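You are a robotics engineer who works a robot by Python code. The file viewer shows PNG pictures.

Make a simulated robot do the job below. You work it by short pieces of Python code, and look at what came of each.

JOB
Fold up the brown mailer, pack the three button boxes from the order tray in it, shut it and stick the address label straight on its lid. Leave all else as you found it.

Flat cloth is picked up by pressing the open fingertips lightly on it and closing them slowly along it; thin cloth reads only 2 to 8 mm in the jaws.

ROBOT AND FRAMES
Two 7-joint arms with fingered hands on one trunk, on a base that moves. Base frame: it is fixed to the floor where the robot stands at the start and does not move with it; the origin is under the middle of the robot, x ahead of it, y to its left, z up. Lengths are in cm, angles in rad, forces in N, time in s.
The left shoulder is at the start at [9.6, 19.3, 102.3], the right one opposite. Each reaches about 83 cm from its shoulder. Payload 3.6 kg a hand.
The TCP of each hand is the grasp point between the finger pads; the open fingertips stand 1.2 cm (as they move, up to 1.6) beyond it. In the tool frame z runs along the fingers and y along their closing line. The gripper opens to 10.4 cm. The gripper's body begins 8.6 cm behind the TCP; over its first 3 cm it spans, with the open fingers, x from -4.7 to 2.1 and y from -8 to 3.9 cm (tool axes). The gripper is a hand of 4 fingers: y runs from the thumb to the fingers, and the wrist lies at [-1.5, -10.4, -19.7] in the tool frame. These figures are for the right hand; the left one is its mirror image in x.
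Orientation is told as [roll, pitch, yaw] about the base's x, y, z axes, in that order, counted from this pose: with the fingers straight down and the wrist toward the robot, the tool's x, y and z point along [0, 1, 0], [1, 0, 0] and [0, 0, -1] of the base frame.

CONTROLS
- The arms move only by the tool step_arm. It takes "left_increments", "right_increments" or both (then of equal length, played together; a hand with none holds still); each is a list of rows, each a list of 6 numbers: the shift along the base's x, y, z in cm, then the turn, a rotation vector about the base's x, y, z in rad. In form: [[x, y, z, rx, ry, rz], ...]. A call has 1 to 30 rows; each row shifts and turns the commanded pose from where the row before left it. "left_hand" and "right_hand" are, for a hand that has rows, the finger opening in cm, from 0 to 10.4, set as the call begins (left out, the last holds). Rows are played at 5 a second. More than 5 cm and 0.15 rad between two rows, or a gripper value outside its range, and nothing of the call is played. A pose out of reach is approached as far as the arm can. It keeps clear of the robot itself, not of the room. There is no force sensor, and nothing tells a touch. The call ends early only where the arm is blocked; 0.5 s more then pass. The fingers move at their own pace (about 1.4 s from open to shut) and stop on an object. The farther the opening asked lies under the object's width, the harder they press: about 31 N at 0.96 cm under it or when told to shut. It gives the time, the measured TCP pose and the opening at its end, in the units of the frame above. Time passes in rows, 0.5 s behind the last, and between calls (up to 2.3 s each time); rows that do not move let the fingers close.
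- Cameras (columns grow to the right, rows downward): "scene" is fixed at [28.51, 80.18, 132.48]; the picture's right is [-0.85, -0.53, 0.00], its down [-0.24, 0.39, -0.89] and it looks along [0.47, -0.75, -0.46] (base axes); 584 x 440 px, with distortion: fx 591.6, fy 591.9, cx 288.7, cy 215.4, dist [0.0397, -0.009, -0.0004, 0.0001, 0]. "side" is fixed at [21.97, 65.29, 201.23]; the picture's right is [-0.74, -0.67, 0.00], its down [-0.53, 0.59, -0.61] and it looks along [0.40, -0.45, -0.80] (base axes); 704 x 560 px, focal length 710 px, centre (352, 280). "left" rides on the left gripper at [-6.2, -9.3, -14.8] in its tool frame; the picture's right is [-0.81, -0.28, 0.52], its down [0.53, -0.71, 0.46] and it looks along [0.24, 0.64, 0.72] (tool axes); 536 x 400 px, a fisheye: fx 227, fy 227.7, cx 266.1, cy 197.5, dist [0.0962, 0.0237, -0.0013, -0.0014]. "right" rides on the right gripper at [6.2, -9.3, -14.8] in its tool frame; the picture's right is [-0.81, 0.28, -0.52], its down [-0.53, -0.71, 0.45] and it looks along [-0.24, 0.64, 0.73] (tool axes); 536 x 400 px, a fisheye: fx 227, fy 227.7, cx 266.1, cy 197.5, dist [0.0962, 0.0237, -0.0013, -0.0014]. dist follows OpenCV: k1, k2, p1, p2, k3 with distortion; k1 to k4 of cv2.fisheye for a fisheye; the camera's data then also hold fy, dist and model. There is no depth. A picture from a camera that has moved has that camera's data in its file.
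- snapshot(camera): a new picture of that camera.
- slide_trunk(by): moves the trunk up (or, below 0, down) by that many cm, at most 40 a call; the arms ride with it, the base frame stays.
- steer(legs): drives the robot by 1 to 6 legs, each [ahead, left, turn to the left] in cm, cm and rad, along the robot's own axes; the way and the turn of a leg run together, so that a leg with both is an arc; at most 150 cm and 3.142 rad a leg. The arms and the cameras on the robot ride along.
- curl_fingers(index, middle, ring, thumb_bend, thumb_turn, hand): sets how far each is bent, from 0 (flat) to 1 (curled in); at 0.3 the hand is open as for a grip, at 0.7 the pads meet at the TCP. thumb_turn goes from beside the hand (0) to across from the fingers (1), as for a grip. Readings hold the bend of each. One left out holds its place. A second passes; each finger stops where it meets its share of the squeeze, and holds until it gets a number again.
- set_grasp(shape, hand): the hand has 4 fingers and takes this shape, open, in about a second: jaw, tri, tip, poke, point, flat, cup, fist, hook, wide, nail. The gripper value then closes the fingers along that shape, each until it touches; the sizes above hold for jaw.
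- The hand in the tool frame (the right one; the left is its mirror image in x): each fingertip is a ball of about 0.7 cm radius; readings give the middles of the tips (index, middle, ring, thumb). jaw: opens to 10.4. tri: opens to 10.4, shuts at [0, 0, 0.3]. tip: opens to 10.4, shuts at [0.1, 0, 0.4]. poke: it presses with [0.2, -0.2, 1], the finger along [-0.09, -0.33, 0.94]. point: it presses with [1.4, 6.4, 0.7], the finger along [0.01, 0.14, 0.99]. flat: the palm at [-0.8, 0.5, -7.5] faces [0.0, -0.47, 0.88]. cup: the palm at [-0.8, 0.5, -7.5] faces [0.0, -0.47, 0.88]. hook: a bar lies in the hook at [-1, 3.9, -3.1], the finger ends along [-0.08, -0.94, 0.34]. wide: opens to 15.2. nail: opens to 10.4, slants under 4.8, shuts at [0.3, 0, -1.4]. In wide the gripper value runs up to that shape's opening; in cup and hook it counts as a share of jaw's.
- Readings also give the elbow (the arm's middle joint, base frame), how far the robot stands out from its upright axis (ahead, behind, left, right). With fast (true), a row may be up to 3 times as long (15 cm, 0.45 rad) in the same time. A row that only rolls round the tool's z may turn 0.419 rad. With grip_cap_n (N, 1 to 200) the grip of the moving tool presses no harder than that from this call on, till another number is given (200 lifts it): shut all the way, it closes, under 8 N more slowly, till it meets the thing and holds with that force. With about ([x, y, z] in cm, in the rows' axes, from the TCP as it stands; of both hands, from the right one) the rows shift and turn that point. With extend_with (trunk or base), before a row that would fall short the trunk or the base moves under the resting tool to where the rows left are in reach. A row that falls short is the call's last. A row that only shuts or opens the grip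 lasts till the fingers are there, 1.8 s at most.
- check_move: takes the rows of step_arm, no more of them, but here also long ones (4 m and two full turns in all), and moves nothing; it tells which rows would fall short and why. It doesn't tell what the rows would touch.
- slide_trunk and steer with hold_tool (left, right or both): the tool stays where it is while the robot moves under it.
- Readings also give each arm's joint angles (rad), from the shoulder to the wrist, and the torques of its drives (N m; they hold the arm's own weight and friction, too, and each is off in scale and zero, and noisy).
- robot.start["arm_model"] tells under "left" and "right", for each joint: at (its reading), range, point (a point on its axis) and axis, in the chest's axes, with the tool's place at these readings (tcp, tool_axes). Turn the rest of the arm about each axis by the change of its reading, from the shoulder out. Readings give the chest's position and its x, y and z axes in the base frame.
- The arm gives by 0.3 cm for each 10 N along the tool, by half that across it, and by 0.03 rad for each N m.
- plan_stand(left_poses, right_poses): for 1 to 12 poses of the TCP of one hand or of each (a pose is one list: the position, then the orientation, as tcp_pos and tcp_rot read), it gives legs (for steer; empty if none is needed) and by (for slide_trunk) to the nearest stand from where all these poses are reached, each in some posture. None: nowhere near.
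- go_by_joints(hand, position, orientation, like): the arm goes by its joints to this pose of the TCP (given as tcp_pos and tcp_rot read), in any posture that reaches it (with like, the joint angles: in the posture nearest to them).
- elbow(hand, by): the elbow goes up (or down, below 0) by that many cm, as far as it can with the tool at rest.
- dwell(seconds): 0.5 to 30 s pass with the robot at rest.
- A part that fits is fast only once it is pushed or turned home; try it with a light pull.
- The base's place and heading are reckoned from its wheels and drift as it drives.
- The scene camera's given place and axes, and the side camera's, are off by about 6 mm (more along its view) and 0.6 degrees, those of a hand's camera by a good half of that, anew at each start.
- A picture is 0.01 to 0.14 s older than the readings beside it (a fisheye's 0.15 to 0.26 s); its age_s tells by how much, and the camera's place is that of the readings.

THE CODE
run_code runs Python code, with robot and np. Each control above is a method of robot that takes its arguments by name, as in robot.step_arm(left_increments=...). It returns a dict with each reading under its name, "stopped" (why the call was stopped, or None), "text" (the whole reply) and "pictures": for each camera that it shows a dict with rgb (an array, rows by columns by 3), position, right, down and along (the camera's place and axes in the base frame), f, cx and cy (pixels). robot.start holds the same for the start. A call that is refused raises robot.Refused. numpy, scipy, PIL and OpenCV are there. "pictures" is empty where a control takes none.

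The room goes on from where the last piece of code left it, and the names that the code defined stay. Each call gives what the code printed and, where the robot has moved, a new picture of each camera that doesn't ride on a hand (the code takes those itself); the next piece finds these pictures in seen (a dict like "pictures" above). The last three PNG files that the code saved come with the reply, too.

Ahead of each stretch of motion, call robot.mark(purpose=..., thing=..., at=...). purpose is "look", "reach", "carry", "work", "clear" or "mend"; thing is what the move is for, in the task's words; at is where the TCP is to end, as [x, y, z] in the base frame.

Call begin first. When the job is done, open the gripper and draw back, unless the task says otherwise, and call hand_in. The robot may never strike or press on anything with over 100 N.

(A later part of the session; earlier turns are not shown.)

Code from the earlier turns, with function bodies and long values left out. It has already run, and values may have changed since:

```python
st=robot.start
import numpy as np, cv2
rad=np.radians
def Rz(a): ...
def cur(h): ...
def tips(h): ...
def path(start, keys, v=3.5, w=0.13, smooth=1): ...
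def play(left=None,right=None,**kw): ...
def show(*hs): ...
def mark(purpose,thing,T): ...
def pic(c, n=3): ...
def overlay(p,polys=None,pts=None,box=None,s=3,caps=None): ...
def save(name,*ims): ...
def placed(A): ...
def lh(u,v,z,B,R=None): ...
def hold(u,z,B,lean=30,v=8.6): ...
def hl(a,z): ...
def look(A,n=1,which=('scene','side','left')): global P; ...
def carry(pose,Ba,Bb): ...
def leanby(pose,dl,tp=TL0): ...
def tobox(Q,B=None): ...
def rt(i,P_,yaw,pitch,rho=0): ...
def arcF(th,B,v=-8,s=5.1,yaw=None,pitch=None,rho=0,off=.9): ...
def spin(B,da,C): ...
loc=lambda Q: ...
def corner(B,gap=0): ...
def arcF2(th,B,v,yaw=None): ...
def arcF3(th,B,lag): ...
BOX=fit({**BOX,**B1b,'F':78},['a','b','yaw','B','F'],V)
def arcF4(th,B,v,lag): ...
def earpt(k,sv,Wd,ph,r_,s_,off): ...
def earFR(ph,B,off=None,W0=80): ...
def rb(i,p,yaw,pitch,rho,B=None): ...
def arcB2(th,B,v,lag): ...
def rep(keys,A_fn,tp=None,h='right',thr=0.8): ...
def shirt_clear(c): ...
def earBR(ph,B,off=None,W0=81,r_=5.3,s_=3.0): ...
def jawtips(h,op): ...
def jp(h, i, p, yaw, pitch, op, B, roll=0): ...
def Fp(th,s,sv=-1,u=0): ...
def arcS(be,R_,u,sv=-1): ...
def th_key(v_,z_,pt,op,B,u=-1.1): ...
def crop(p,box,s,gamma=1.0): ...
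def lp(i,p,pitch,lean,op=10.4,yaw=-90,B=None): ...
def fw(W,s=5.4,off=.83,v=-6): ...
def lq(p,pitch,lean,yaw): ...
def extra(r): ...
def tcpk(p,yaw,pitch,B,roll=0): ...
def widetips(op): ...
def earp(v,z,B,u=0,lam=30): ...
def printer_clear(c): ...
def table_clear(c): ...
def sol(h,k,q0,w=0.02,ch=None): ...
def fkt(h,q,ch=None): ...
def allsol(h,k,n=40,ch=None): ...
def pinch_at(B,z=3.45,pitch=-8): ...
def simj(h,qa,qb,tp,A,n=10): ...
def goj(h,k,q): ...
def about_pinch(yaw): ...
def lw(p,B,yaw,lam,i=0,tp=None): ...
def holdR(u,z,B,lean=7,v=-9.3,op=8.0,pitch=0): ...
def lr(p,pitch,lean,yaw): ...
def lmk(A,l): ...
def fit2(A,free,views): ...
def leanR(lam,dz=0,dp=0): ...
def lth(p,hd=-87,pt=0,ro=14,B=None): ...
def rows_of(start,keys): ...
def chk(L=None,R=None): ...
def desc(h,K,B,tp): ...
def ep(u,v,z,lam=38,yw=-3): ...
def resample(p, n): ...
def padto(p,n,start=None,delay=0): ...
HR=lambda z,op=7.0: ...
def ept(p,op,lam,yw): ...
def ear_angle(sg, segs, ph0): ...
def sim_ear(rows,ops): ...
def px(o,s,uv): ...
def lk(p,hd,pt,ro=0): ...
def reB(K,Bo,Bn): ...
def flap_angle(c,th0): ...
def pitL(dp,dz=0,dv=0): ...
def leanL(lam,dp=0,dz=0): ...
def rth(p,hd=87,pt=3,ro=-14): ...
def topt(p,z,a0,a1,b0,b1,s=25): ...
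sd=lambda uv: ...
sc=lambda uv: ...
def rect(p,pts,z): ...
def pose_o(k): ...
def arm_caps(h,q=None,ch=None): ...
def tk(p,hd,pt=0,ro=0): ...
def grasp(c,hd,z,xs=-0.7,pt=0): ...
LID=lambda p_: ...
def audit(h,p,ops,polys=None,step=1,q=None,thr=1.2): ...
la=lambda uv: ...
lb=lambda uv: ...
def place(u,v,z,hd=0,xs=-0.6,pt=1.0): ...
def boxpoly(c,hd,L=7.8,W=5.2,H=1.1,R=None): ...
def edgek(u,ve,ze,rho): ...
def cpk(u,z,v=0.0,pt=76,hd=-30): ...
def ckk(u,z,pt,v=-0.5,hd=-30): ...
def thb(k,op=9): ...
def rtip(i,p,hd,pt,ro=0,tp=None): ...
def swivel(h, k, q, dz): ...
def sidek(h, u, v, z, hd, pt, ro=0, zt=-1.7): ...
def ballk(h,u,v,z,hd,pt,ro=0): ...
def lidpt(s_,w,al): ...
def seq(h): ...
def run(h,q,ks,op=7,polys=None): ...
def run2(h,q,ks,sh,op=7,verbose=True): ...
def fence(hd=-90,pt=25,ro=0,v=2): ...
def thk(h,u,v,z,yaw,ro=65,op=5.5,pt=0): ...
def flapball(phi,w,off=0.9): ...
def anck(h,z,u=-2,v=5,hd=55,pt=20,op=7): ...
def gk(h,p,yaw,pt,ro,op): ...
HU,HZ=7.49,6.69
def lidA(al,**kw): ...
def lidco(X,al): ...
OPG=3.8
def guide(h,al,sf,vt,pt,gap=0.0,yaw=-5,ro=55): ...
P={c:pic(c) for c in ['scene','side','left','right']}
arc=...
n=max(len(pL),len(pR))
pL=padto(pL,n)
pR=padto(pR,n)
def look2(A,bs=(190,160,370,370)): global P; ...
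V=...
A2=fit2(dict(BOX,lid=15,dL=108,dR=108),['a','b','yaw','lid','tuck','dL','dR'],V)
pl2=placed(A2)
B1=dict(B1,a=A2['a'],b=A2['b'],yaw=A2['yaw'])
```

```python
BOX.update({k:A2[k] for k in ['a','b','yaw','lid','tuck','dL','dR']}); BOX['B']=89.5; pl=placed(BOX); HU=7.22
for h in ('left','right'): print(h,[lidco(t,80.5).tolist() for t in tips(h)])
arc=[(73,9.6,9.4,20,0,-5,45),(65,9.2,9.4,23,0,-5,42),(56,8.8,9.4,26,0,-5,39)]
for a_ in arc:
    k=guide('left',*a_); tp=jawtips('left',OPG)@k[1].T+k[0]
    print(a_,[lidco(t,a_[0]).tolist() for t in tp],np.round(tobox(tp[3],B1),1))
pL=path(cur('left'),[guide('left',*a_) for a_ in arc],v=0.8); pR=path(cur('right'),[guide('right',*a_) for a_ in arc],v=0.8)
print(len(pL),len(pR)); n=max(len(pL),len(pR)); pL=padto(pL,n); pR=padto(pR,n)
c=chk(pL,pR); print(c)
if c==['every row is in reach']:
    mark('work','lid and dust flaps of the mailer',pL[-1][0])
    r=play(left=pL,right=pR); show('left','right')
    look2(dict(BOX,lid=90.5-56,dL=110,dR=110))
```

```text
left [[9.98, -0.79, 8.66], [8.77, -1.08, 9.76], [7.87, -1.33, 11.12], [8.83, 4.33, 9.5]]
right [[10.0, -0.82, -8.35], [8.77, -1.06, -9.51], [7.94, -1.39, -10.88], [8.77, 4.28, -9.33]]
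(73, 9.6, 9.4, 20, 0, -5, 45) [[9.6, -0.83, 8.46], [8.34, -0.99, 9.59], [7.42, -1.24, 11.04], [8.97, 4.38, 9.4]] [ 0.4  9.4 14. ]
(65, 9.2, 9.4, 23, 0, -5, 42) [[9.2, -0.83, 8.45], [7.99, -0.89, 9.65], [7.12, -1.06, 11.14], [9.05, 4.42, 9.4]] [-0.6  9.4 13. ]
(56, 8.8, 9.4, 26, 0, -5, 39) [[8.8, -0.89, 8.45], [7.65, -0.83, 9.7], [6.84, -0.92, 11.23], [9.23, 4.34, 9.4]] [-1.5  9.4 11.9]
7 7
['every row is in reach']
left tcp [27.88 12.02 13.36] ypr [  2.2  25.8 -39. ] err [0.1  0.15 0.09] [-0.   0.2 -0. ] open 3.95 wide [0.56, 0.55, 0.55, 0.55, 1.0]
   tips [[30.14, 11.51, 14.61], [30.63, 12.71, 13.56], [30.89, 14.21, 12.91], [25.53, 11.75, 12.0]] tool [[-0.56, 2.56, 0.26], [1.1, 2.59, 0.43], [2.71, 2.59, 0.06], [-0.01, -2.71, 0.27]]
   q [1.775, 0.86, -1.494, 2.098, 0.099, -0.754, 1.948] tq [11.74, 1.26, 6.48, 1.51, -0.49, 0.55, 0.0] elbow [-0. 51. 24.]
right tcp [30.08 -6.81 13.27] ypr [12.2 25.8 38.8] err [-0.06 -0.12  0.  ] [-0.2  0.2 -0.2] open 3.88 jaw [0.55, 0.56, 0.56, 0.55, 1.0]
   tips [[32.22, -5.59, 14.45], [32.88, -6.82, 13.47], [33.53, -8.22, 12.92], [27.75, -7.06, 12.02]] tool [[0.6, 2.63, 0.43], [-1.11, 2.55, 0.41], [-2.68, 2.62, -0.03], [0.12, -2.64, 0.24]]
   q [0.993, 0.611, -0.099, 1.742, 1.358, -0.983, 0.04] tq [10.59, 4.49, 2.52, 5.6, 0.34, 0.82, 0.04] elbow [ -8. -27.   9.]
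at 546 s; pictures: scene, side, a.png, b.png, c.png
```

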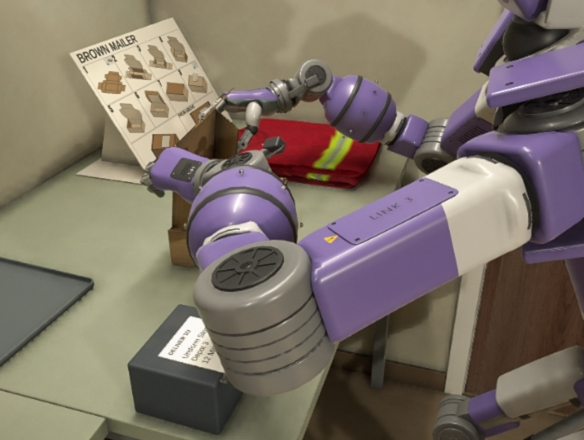

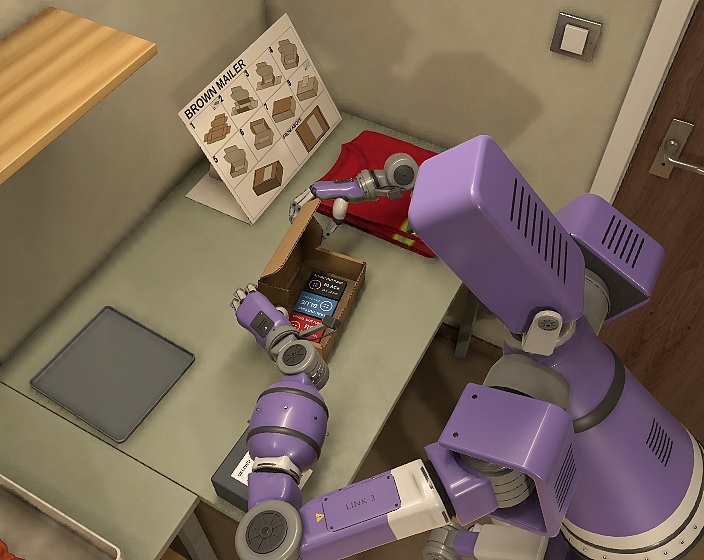

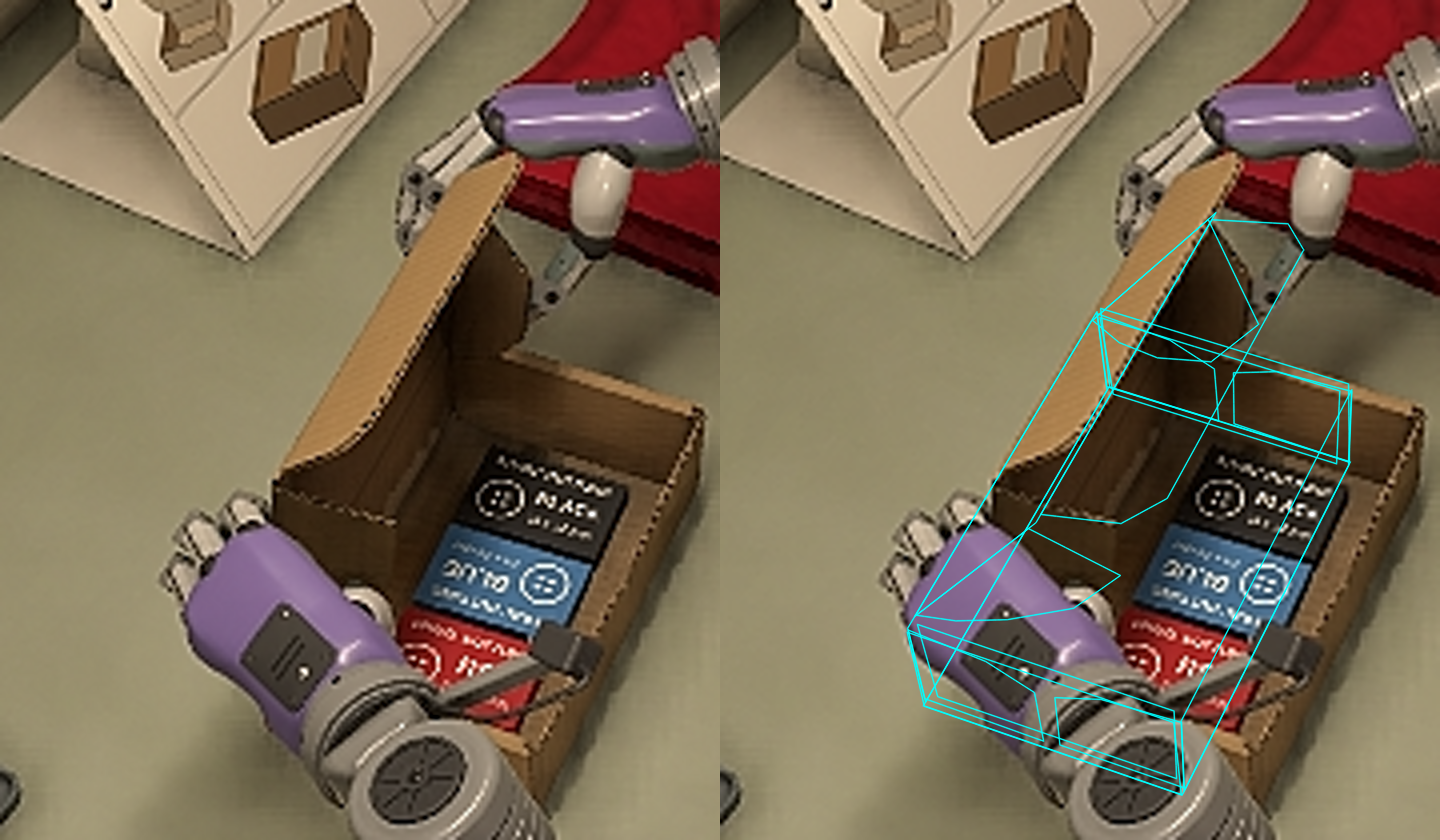

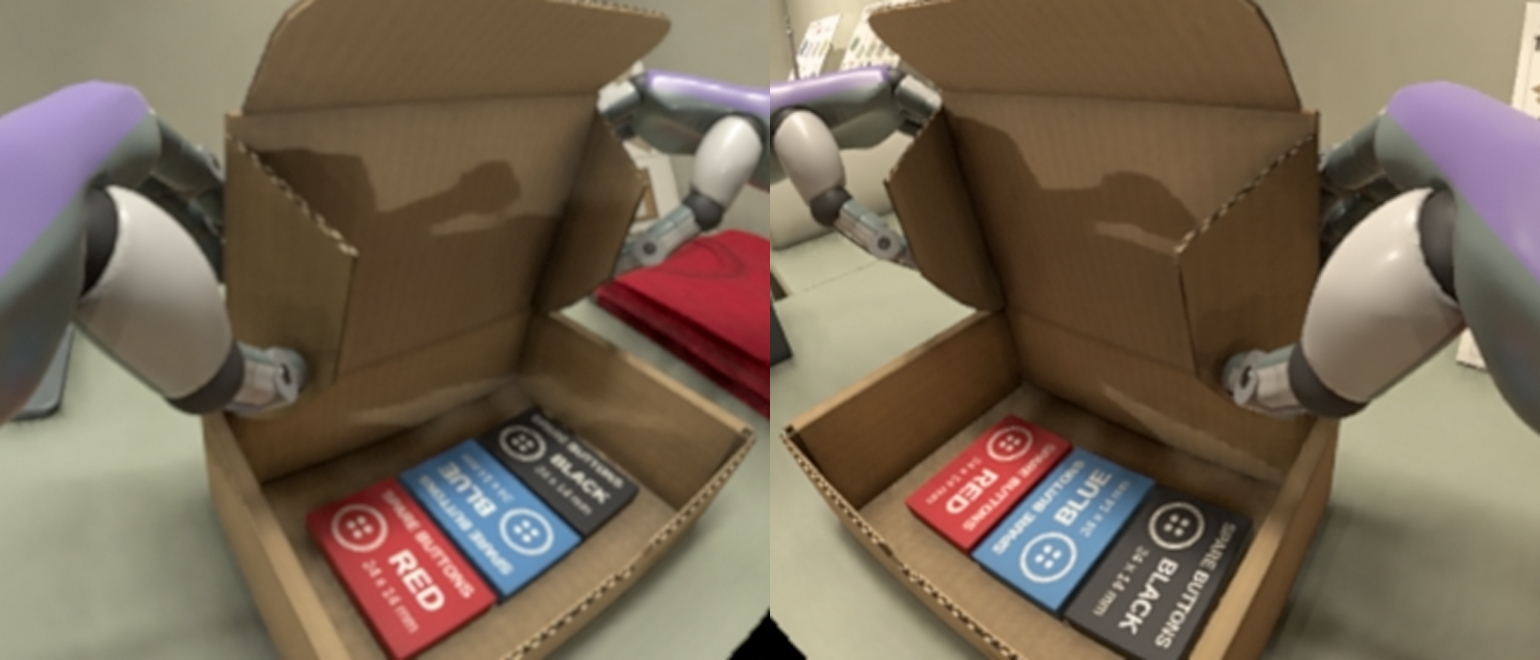

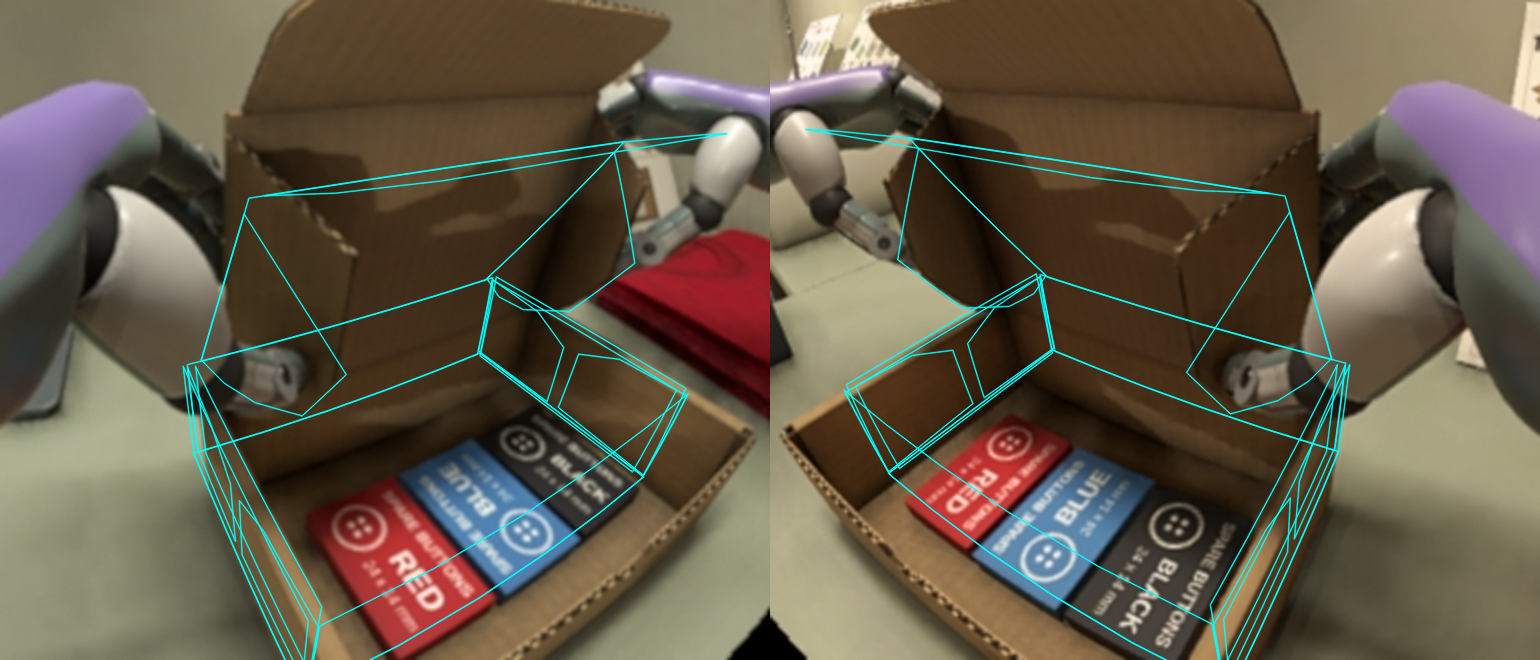

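```python
V=[(P['side'],(190,160),4,[(('F',1),(705,412))]),
   (P['left'],(150,100),2.2,[(('F',1),(755,432)),(('lid',2),(230,116)),(('dL',2),(352,254)),(('dR',2),(646,172)),(('tuck',2),(668,18)),(('dL',3),(333,383))]),
   (P['right'],(36,100),2.2,[(('F',2),(12,432)),(('lid',1),(545,114)),(('dR',2),(409,250)),(('dL',2),(117,180)),(('tuck',3),(102,15)),(('dR',3),(428,375))])]
A2=fit2(dict(BOX,a=24.6,lid=10,dL=108,dR=108),['a','b','yaw','lid','tuck','dL','dR'],V)
pl2=placed(A2)
save('a.png',overlay(P['side'],pl2,None,(210,170,390,380),4),overlay(P['scene'],pl2,None,(130,90,310,300),4))
save('c.png',overlay(P['left'],pl2,None,(150,100,500,400),2.2),overlay(P['right'],pl2,None,(36,100,386,400),2.2))
save('b.png',crop(P['left'],(370,200,470,300),7,0.6),crop(P['right'],(70,200,170,300),7,0.6))
B1=dict(B1,a=A2['a'],b=A2['b'],yaw=A2['yaw'])
for h in ('left','right'):
    print(h,[lidco(t,A2['B']+1-A2['lid']).tolist() for t in tips(h)])
```

```text
{'a': 24.53, 'b': 1.82, 'yaw': 6.7, 'lid': 8.4, 'tuck': 41.1, 'dL': 108.98, 'dR': 114.59} res [0.33 0.08 0.18 0.07 0.36 0.12 0.17 0.11 0.15 0.08 0.21 0.17 0.04]
left [[7.92, -0.57, 8.97], [6.79, -1.05, 10.11], [6.09, -1.39, 11.56], [5.96, 4.29, 9.75]]
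right [[7.75, -0.62, -8.26], [6.7, -1.0, -9.56], [6.1, -1.4, -11.02], [5.98, 4.28, -9.19]]
at 546 s; pictures: a.png, c.png, b.png
```

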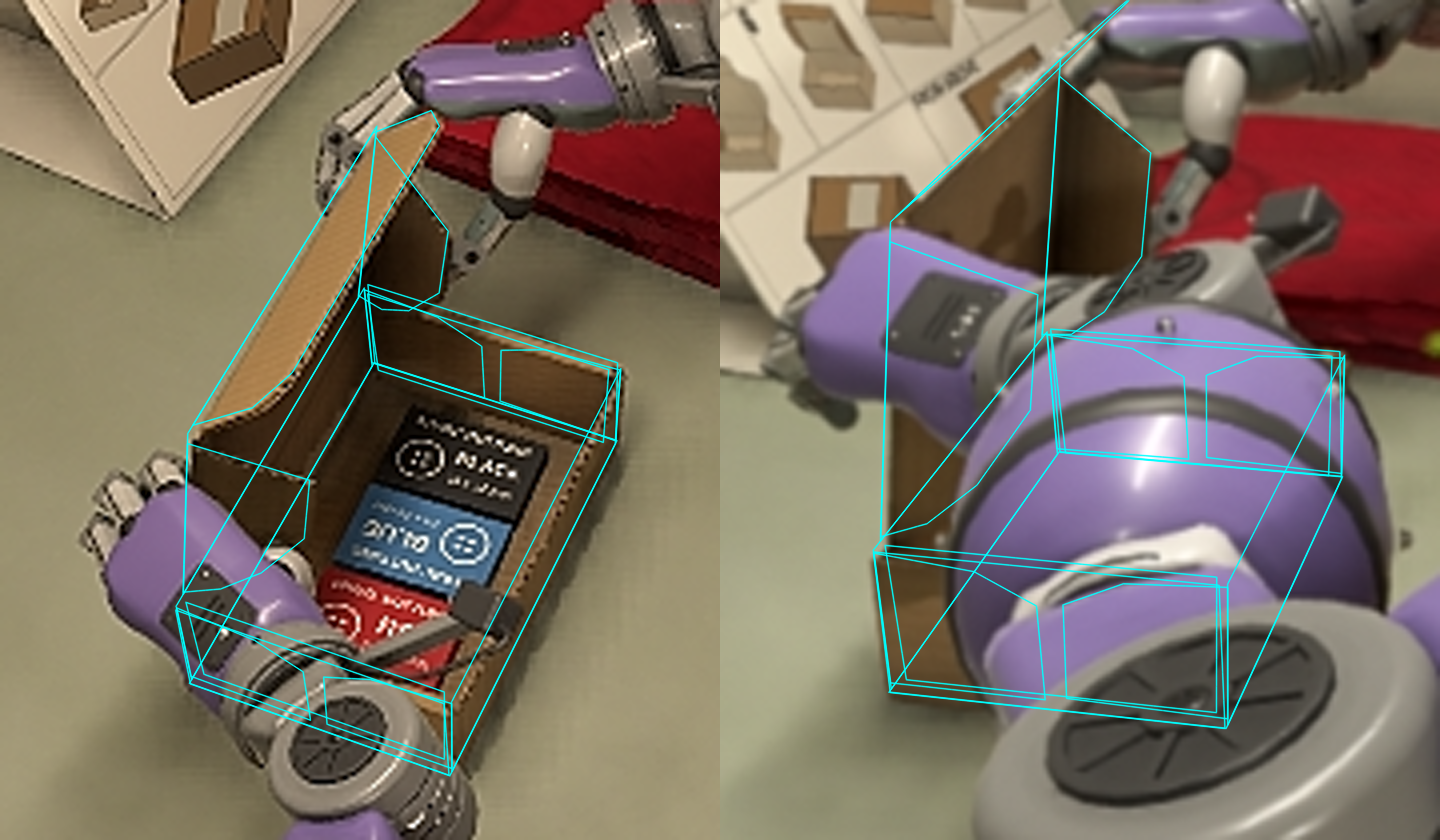

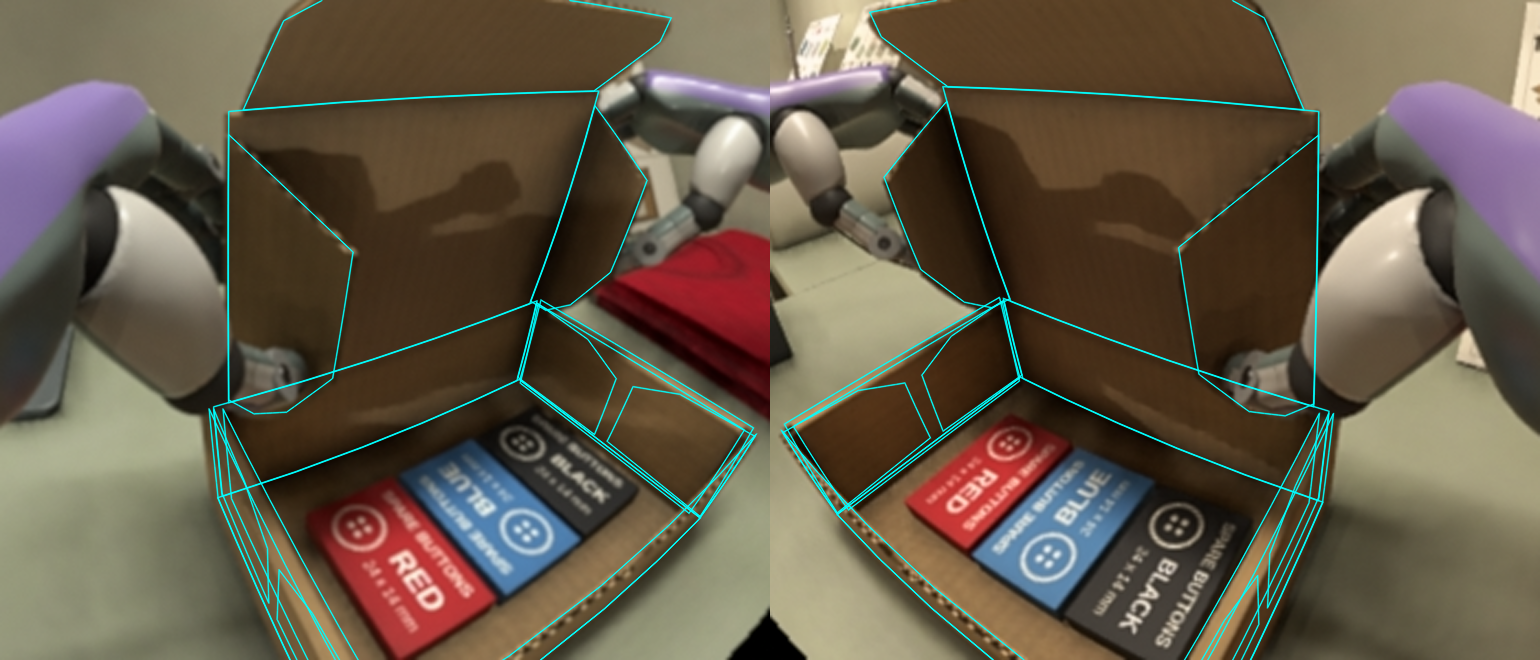

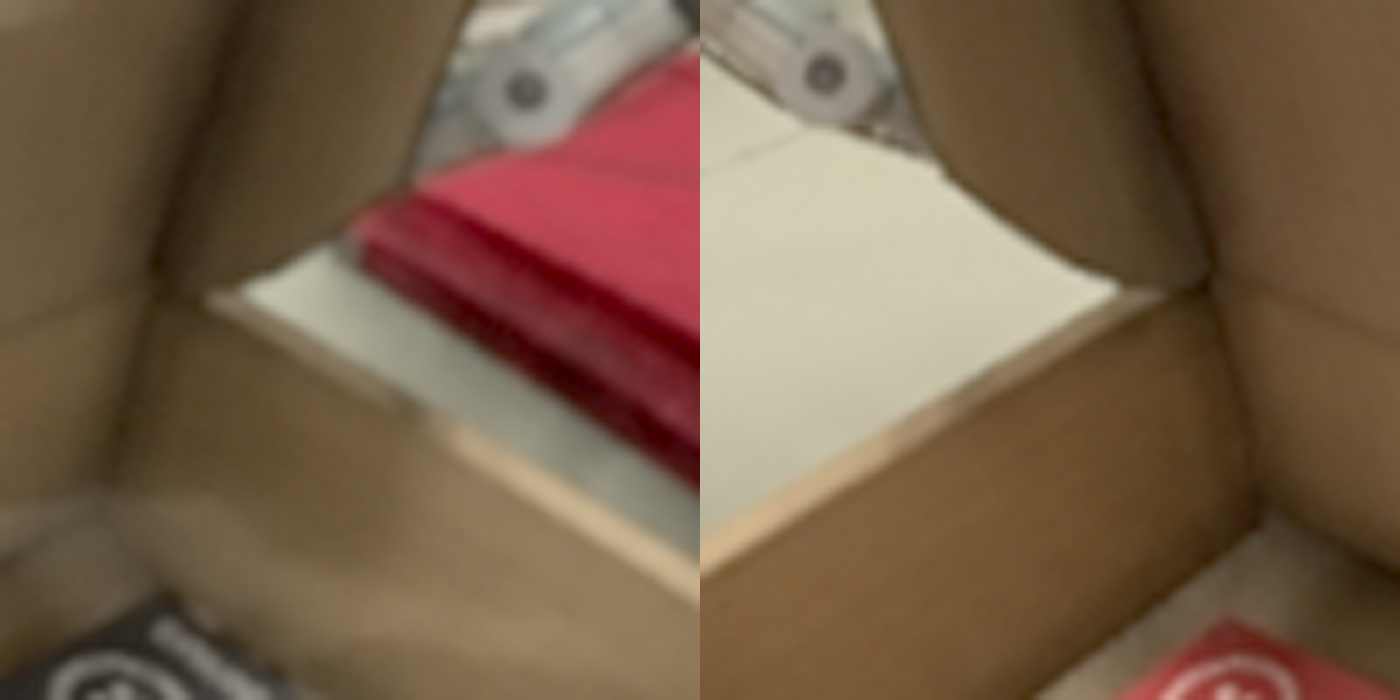

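```python
BOX.update({k:A2[k] for k in ['a','b','yaw','lid','tuck','dL','dR']}); pl=placed(BOX)
def clamp(h,al,s_,n_,vt,pt,yaw,ro,op):
    sg=1 if h=='left' else -1
    u,z=HU-s_*np.cos(rad(al))-n_*np.sin(rad(al)),HZ+s_*np.sin(rad(al))-n_*np.cos(rad(al))
    return gk(h,(u,vt,z),yaw,pt,ro,op)
OPC=0.8
arcC=[(86,11.6,1.1,10.8,20,-18,45),(74,11.4,1.15,10.65,22,-18,43),(60,11.2,1.15,10.55,26,-18,40),(42,11.0,1.1,10.55,32,-18,36),(24,11.0,1.0,10.55,38,-18,32)]
for a_ in arcC:
    k=clamp('left',*a_,OPC); tp=jawtips('left',OPC)@k[1].T+k[0]
    print(a_,[lidco(t,a_[0]).tolist() for t in tp],np.round(tobox(tp[3],B1),1))
for sh in ([0,0,0],[-5,0,0],[0,0,6]):
    print(sh)
    for h in ('left','right'):
        run2(h,np.array(st[h+'_joint angles']),[cur(h)]+[clamp(h,*a_,OPC) for a_ in arcC],sh,OPC)
```

```text
(86, 11.6, 1.1, 10.8, 20, -18, 45) [[12.57, -0.76, 9.68], [11.36, -1.44, 10.66], [10.5, -2.2, 11.96], [11.6, 1.1, 10.8]] [ 5.3 10.8 18.2]
(74, 11.4, 1.15, 10.65, 22, -18, 43) [[12.02, -0.85, 9.53], [10.75, -1.32, 10.54], [9.8, -1.92, 11.87], [11.4, 1.15, 10.65]] [ 3.  10.6 17.3]
(60, 11.2, 1.15, 10.55, 26, -18, 40) [[11.46, -0.94, 9.43], [10.15, -1.18, 10.5], [9.16, -1.61, 11.85], [11.2, 1.15, 10.55]] [ 0.6 10.5 15.8]
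(42, 11.0, 1.1, 10.55, 32, -18, 36) [[10.8, -1.0, 9.45], [9.52, -0.98, 10.57], [8.52, -1.2, 11.97], [11.0, 1.1, 10.55]] [-1.7 10.6 13.2]
(24, 11.0, 1.0, 10.55, 38, -18, 32) [[10.34, -1.02, 9.48], [9.14, -0.75, 10.65], [8.18, -0.77, 12.1], [11.0, 1.0, 10.55]] [-3.2 10.6 10.3]
[0, 0, 0]
   [27.8 11.9 13.3] elb [-0. 51. 24.] [ 1.77  0.86 -1.49  2.1   0.09 -0.76  1.95] m0.42/4 err 0.0 8.8 bulge
   [29.6 13.1 18.8] elb [ 0. 52. 34.] [ 2.3   0.88 -1.94  1.86  0.66 -0.14  1.77] m0.62/3 err 0.0 14.1 wrist
   [27.3 12.7 18. ] elb [-1. 53. 32.] [ 2.17  0.94 -1.8   1.98  0.51 -0.27  1.8 ] m0.53/4 err 0.0 13.3 wrist
   [24.9 12.3 16.5] elb [-2. 54. 29.] [ 2.    0.98 -1.66  2.11  0.28 -0.41  1.86] m0.41/4 err 0.0 11.7 wrist
   [22.5 12.1 14. ] elb [-3. 54. 25.] [ 1.79  1.   -1.56  2.22 -0.04 -0.55  1.93] m0.29/4 err 0.0 8.7 wrist
   [20.9 11.9 11.2] elb [-4. 54. 22.] [ 1.6   0.98 -1.53  2.26 -0.35 -0.66  1.98] m0.25/4 err 0.0 5.1 bulge
   [30.1 -6.7 13.3] elb [ -8. -27.   9.] [ 0.99  0.61 -0.1   1.74  1.36 -0.98  0.03] m0.77/4 err 0.0 6.2 bulge
   [32.1 -8.  18.8] elb [ -1. -26.  15.] [ 1.36  0.57 -0.16  1.32  1.62 -1.34 -0.13] m0.67/6 err 0.0 7.9 elbow
   [29.7 -8.1 18. ] elb [ -3. -27.  13.] [ 1.24  0.61 -0.11  1.48  1.62 -1.3  -0.12] m0.71/6 err 0.0 8.2 elbow
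   [27.4 -8.3 16.5] elb [ -7. -27.  11.] [ 1.08  0.63 -0.03  1.64  1.62 -1.23 -0.15] m0.78/6 err 0.0 8.5 fore
   [25.  -8.6 14. ] elb [-11. -27.   8.] [ 0.89  0.62  0.07  1.78  1.61 -1.13 -0.27] m0.74/4 err 0.0 6.3 bulge
   [23.3 -8.8 11.2] elb [-15. -26.   6.] [ 0.72  0.55  0.16  1.85  1.62 -1.05 -0.44] m0.66/4 err 0.0 4.6 bulge
[-5, 0, 0]
   [27.8 11.9 13.3] elb [-4. 49. 25.] [ 1.82  0.78 -1.51  1.89  0.16 -0.63  1.91] m0.62/4 err 0.0 9.0 bulge
   [29.6 13.1 18.8] elb [-3. 50. 29.] [ 2.03  0.8  -1.57  1.62  1.54 -0.27  0.74] m0.89/4 err 0.0 14.1 wrist
   [27.3 12.7 18. ] elb [-4. 51. 27.] [ 1.91  0.84 -1.45  1.76  1.13 -0.33  1.05] m0.75/4 err 0.0 13.2 bulge
   [24.9 12.3 16.5] elb [-6. 51. 24.] [ 1.72  0.87 -1.28  1.9   0.76 -0.42  1.23] m0.61/4 err 0.0 10.8 bulge
   [22.5 12.1 14. ] elb [-8. 51. 19.] [ 1.47  0.86 -1.12  2.03  0.4  -0.49  1.34] m0.49/4 err 0.0 7.2 bulge
   [20.9 11.9 11.2] elb [-11.  51.  15.] [ 1.24  0.82 -1.    2.08  0.07 -0.51  1.38] m0.43/4 err 0.0 3.8 bulge
   [30.1 -6.7 13.3] elb [ -9. -25.  11.] [ 1.16  0.54 -0.16  1.5   1.37 -0.99 -0.08] m0.94/2 err 0.0 6.9 bulge
   [32.1 -8.  18.8] elb [ -2. -23.  19.] [ 1.56  0.48 -0.21  0.98  1.58 -1.37 -0.29] m0.64/6 err 0.0 11.4 elbow
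   [29.7 -8.1 18. ] elb [ -4. -24.  16.] [ 1.42  0.52 -0.16  1.19  1.58 -1.33 -0.24] m0.68/6 err 0.0 10.7 elbow
   [27.4 -8.3 16.5] elb [ -8. -25.  13.] [ 1.26  0.56 -0.1   1.39  1.59 -1.26 -0.26] m0.75/6 err 0.0 9.5 bulge
   [25.  -8.6 14. ] elb [-12. -26.  10.] [ 1.06  0.56 -0.01  1.56  1.59 -1.16 -0.35] m0.85/6 err 0.0 6.9 bulge
   [23.3 -8.8 11.2] elb [-15. -25.   7.] [ 0.9   0.52  0.07  1.65  1.6  -1.07 -0.5 ] m0.86/4 err 0.0 4.9 bulge
[0, 0, 6]
   [27.8 11.9 13.3] elb [-1. 50. 26.] [ 1.61  0.82 -1.48  2.01 -0.11 -0.69  2.02] m0.51/4 err 0.0 9.4 bulge
   [29.6 13.1 18.8] elb [ 0. 52. 36.] [ 2.07  0.88 -1.83  1.81  0.32 -0.13  1.96] m0.70/4 err 0.0 14.1 wrist
   [27.3 12.7 18. ] elb [-1. 52. 34.] [ 1.96  0.92 -1.73  1.93  0.21 -0.24  1.96] m0.59/4 err 0.0 13.3 wrist
   [24.9 12.3 16.5] elb [-2. 53. 31.] [ 1.8   0.95 -1.61  2.04  0.02 -0.37  1.98] m0.47/4 err 0.0 11.7 wrist
   [22.5 12.1 14. ] elb [-4. 53. 27.] [ 1.58  0.96 -1.51  2.12 -0.28 -0.49  2.02] m0.39/4 err 0.0 8.7 wrist
   [20.9 11.9 11.2] elb [-6. 53. 24.] [ 1.39  0.93 -1.46  2.14 -0.58 -0.59  2.06] m0.38/4 err 0.0 5.6 wrist
   [30.1 -6.7 13.3] elb [-10. -25.  14.] [ 0.91  0.56 -0.1   1.65  1.4  -0.91 -0.14] m0.86/4 err 0.0 8.2 bulge
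   [32.1 -8.  18.8] elb [ -2. -25.  19.] [ 1.27  0.55 -0.16  1.26  1.63 -1.29 -0.27] m0.72/6 err 0.0 11.8 elbow
   [29.7 -8.1 18. ] elb [ -5. -26.  17.] [ 1.14  0.58 -0.11  1.42  1.64 -1.25 -0.26] m0.76/6 err 0.0 12.1 elbow
   [27.4 -8.3 16.5] elb [ -8. -27.  15.] [ 0.99  0.6  -0.04  1.57  1.64 -1.18 -0.31] m0.83/6 err 0.0 10.5 bulge
   [25.  -8.6 14. ] elb [-13. -26.  13.] [ 0.8   0.57  0.06  1.69  1.64 -1.09 -0.45] m0.83/4 err 0.0 8.4 bulge
   [23.3 -8.8 11.2] elb [-16. -24.  11.] [ 0.66  0.5   0.13  1.74  1.67 -1.02 -0.65] m0.78/4 err 0.0 6.0 bulge
at 546 s; pictures: none, as the robot has not moved
```

```python
def preclamp(h,al=86,vt=12.2):
    T,R=clamp(h,al,11.4,1.1,vt,24,-18,43,OPC); return T,R
ps={}
for h in ('left','right'):
    sg=1 if h=='left' else -1
    T0,R0=cur(h); k1=(T0+Rz(rad(B1['yaw']))@np.array([0.9,sg*2.3,0.3]),R0)
    ps[h]=path(cur(h),[k1,preclamp(h)],v=1.3)
    for k in ps[h]: print(h,[lidco(t,85).tolist() for t in (jawtips(h,OPG)@k[1].T+k[0])[[0,3]]])
n=max(map(len,ps.values())); pL=padto(ps['left'],n); pR=padto(ps['right'],n)
c=chk(pL,pR); print(c)
if c==['every row is in reach']:
    mark('mend','new hold on the lid of the mailer',pL[-1][0])
    r=play(left=pL,right=pR); show('left','right')
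    look2(dict(BOX,lid=4,dL=80,dR=80),(210,170,390,380))
```

```text
left [[7.84, -0.22, 9.01], [5.68, 4.58, 9.91]]
left [[7.92, -0.56, 9.87], [5.76, 4.23, 10.78]]
left [[8.32, -0.99, 10.71], [6.16, 3.79, 11.68]]
left [[9.27, -1.35, 10.93], [7.14, 3.4, 12.1]]
left [[10.5, -1.66, 10.83], [8.4, 3.03, 12.28]]
left [[11.74, -1.97, 10.75], [9.66, 2.65, 12.45]]
left [[12.67, -2.19, 10.69], [10.61, 2.35, 12.58]]
left [[12.98, -2.26, 10.67], [10.92, 2.25, 12.62]]
right [[7.83, -0.38, -8.47], [5.66, 4.4, -9.46]]
right [[7.91, -0.72, -9.33], [5.75, 4.05, -10.32]]
right [[8.3, -1.14, -10.2], [6.15, 3.62, -11.26]]
right [[9.26, -1.47, -10.52], [7.13, 3.27, -11.76]]
right [[10.49, -1.74, -10.56], [8.4, 2.94, -12.05]]
right [[11.74, -2.01, -10.61], [9.66, 2.6, -12.34]]
right [[12.67, -2.2, -10.65], [10.61, 2.34, -12.55]]
right [[12.98, -2.26, -10.67], [10.92, 2.25, -12.62]]
['every row is in reach']
left tcp [29.35 14.65 18.65] ypr [-11.4  24.1 -42.6] err [-0.08  0.12  0.01] [ 0.3 -0.2  0.1] open 3.79 wide [0.55, 0.55, 0.55, 0.55, 1.0]
   tips [[31.45, 13.45, 19.84], [32.2, 14.6, 18.74], [32.81, 15.94, 18.0], [26.97, 14.93, 17.37]] tool [[-0.66, 2.58, 0.41], [1.1, 2.59, 0.43], [2.71, 2.59, 0.06], [-0.01, -2.71, 0.27]]
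   q [2.162, 0.949, -1.791, 1.899, 0.607, -0.187, 1.667] tq [12.14, 0.54, 7.54, 0.87, -0.11, 0.63, -0.03] elbow [-1. 53. 32.]
right tcp [32.23 -9.32 18.48] ypr [24.5 23.8 43. ] err [-0.02  0.08 -0.16] [-0.   0.2 -0.2] open 3.81 jaw [0.55, 0.56, 0.56, 0.55, 1.0]
   tips [[34.08, -7.67, 19.63], [34.96, -8.66, 18.55], [35.89, -9.83, 17.89], [29.99, -10.11, 17.17]] tool [[0.6, 2.63, 0.43], [-1.11, 2.55, 0.41], [-2.68, 2.62, -0.03], [-0.01, -2.69, 0.33]]
   q [1.321, 0.599, -0.14, 1.326, 1.655, -1.299, -0.22] tq [13.98, 4.0, 2.37, 5.37, 0.68, 0.81, 0.06] elbow [ -2. -26.  15.]
at 549 s; pictures: scene, side, a.png, b.png, c.png
```

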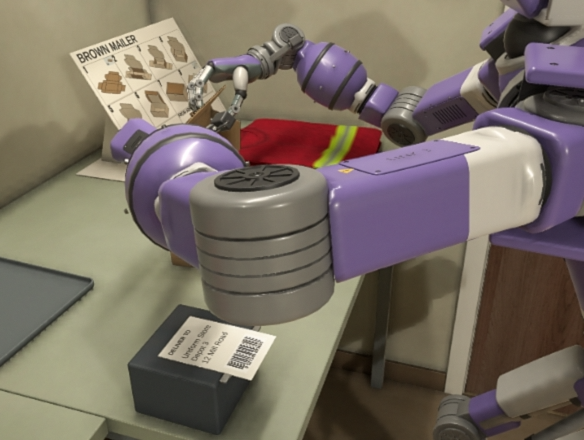

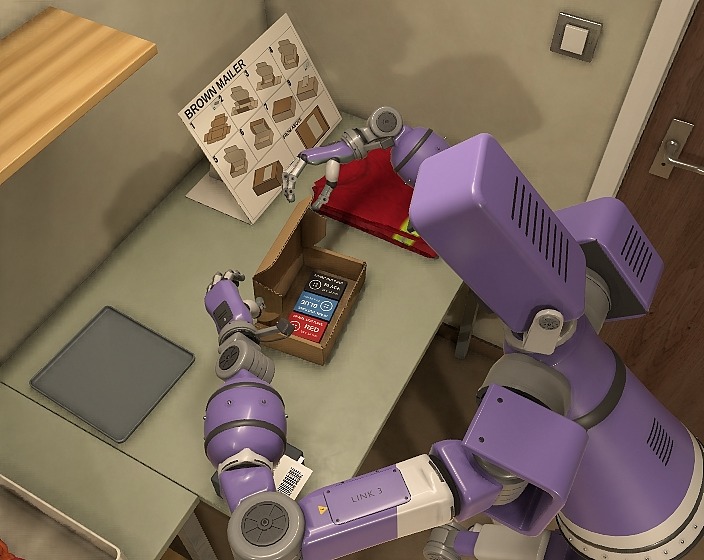

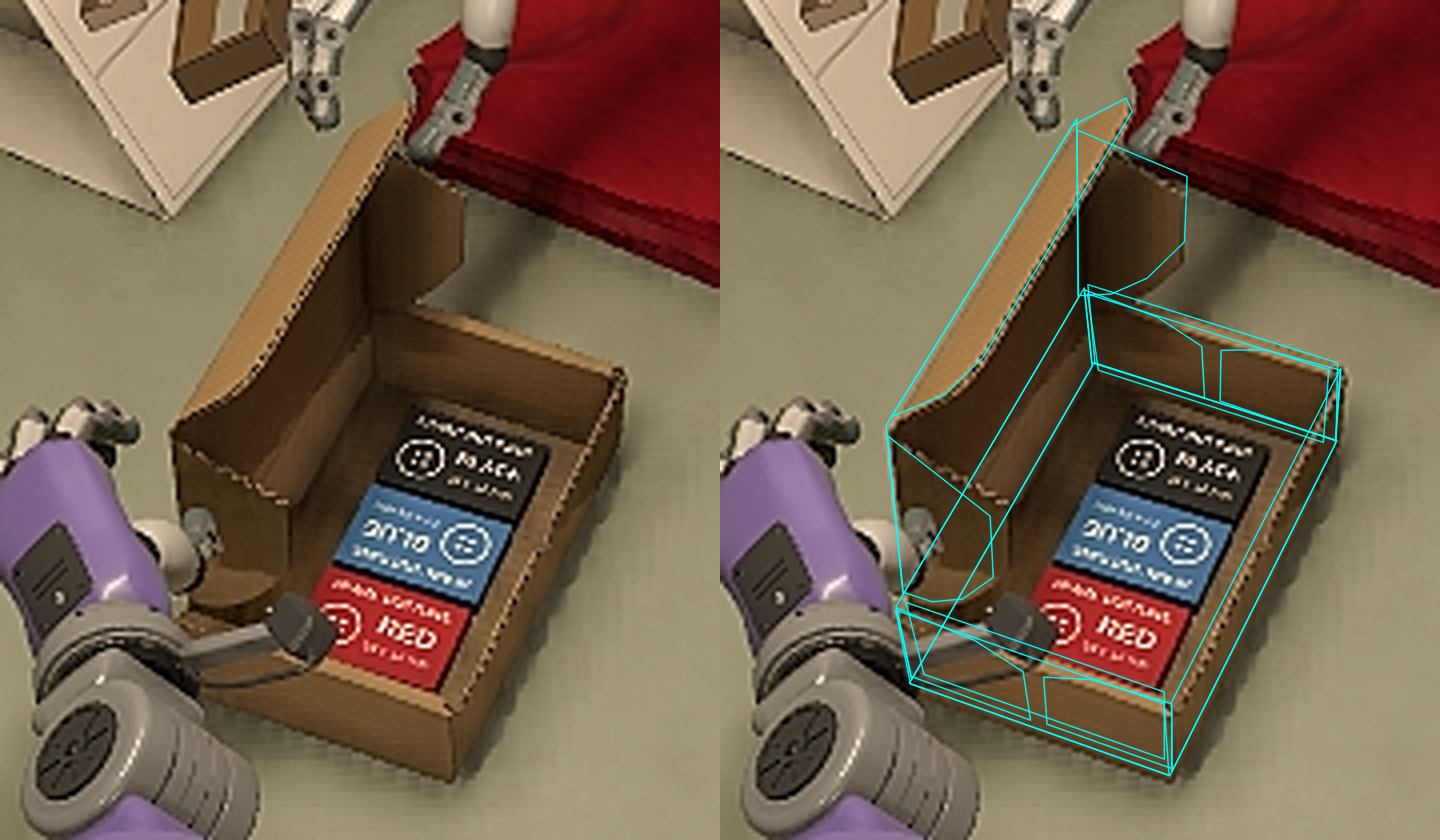

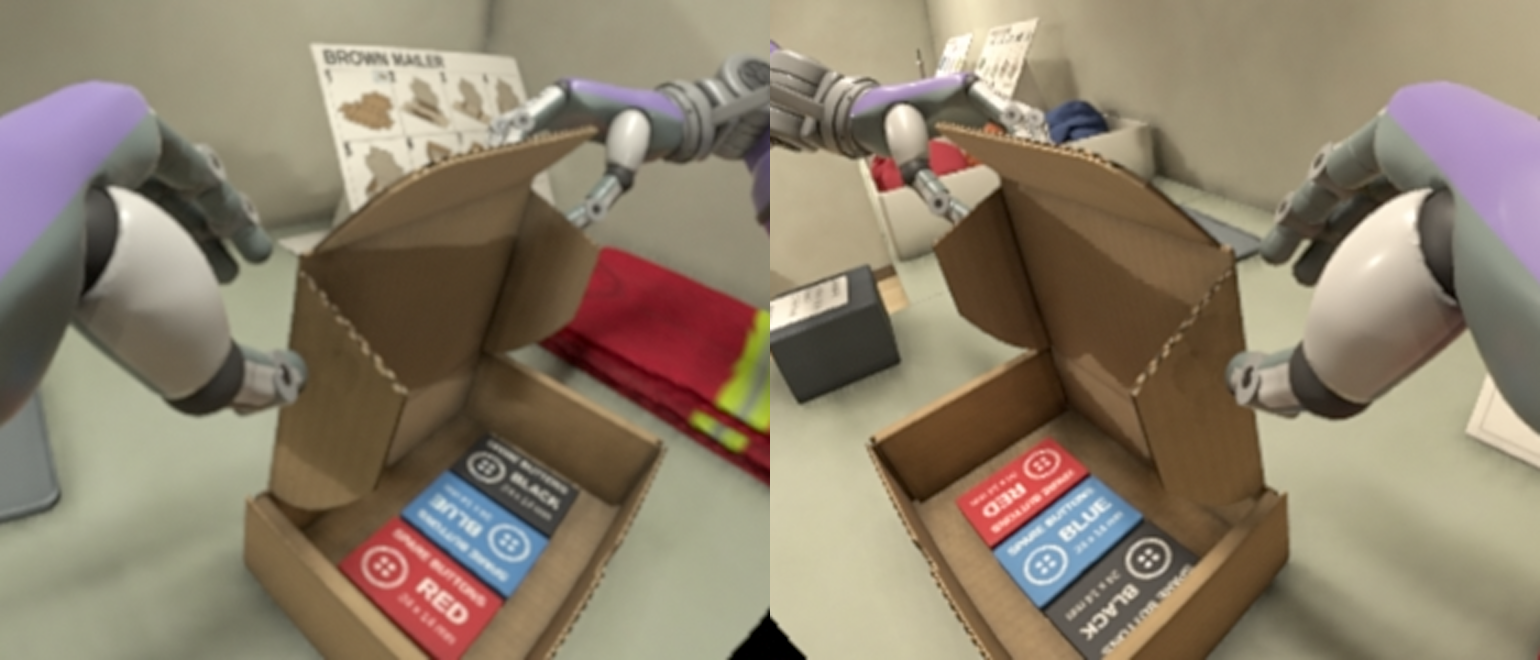

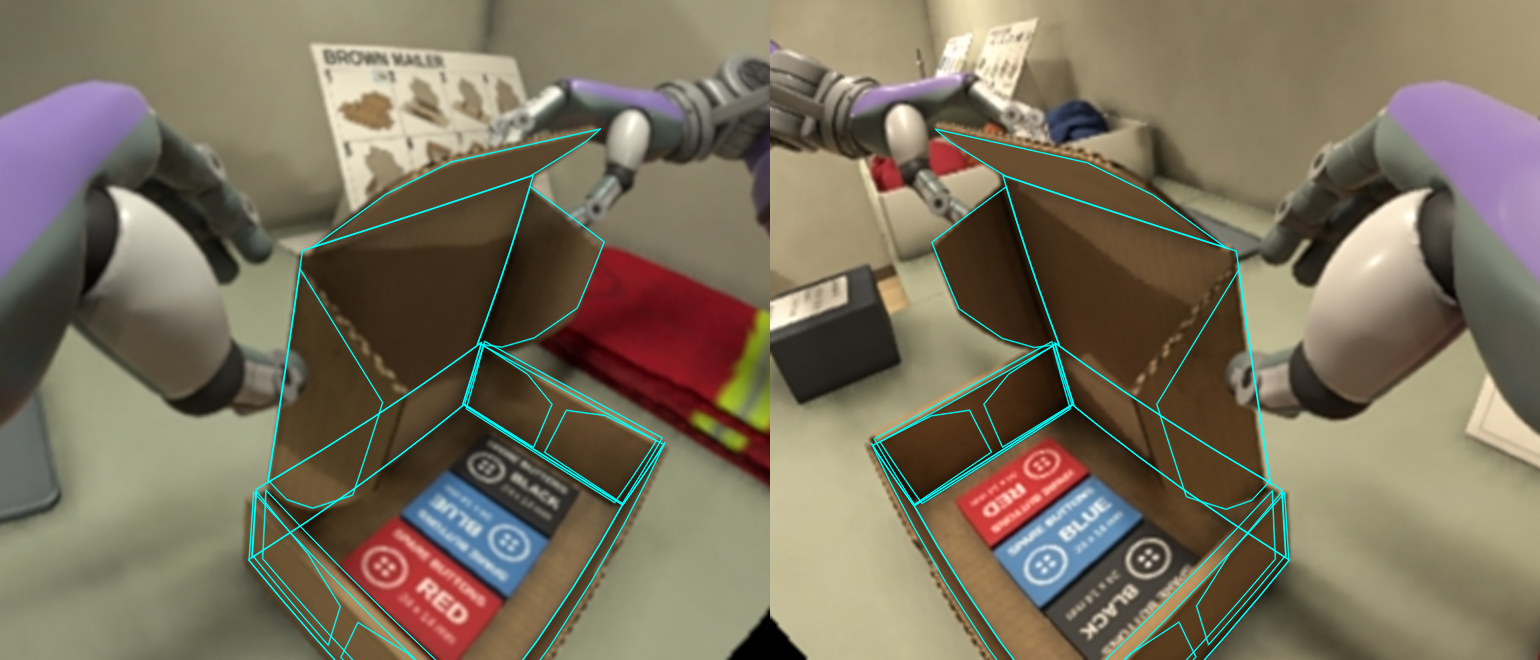

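```python
V=[(P['side'],(210,170),4,[(('F',1),(625,372)),(('F',2),(452,710)),(('base',3),(453,780)),(('dL',2),(288,500)),(('dR',2),(465,195)),(('lid',2),(171,432))]),
   (P['left'],(150,100),2.2,[(('F',1),(665,445)),(('lid',2),(301,256)),(('dL',2),(405,391)),(('dR',2),(598,247)),(('tuck',2),(598,129)),(('dL',3),(376,490))]),
   (P['right'],(36,100),2.2,[(('F',2),(98,442)),(('lid',1),(464,254)),(('dR',2),(364,391)),(('dL',2),(165,245)),(('tuck',3),(166,126)),(('dR',3),(391,488))])]
A2=fit2(dict(BOX,lid=4,dL=90,dR=90),['a','b','yaw','lid','tuck','dL','dR'],V)
pl2=placed(A2)
save('c.png',overlay(P['left'],pl2,None,(150,100,500,400),2.2),overlay(P['right'],pl2,None,(36,100,386,400),2.2))
B1=dict(B1,a=A2['a'],b=A2['b'],yaw=A2['yaw'])
print(np.round([tobox(x,B1) for x in pl2['lid']],2))
for h in ('left','right'):
    print(h,[lidco(t,A2['B']+1-A2['lid']).tolist() for t in tips(h)])
```

```text
{'a': 24.32, 'b': 2.0, 'yaw': 6.8, 'lid': 3.82, 'tuck': 39.35, 'dL': 92.45, 'dR': 89.18} res [0.17 0.2  0.07 0.17 0.21 0.23 0.07 0.11 0.11 0.25 0.17 0.17 0.1  0.22
 0.16 0.21 0.16 0.1 ]
[[  7.21 -10.2    6.7 ]
 [  6.4  -10.2   20.58]
 [  6.4   10.2   20.58]
 [  7.21  10.2    6.7 ]]
left [[13.06, -1.98, 10.52], [11.91, -2.79, 11.58], [11.12, -3.51, 12.84], [10.84, 2.43, 12.53]]
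right [[12.84, -2.07, -10.76], [11.72, -2.76, -11.85], [11.01, -3.51, -13.11], [10.64, 2.41, -12.69]]
at 549 s; pictures: c.png
```

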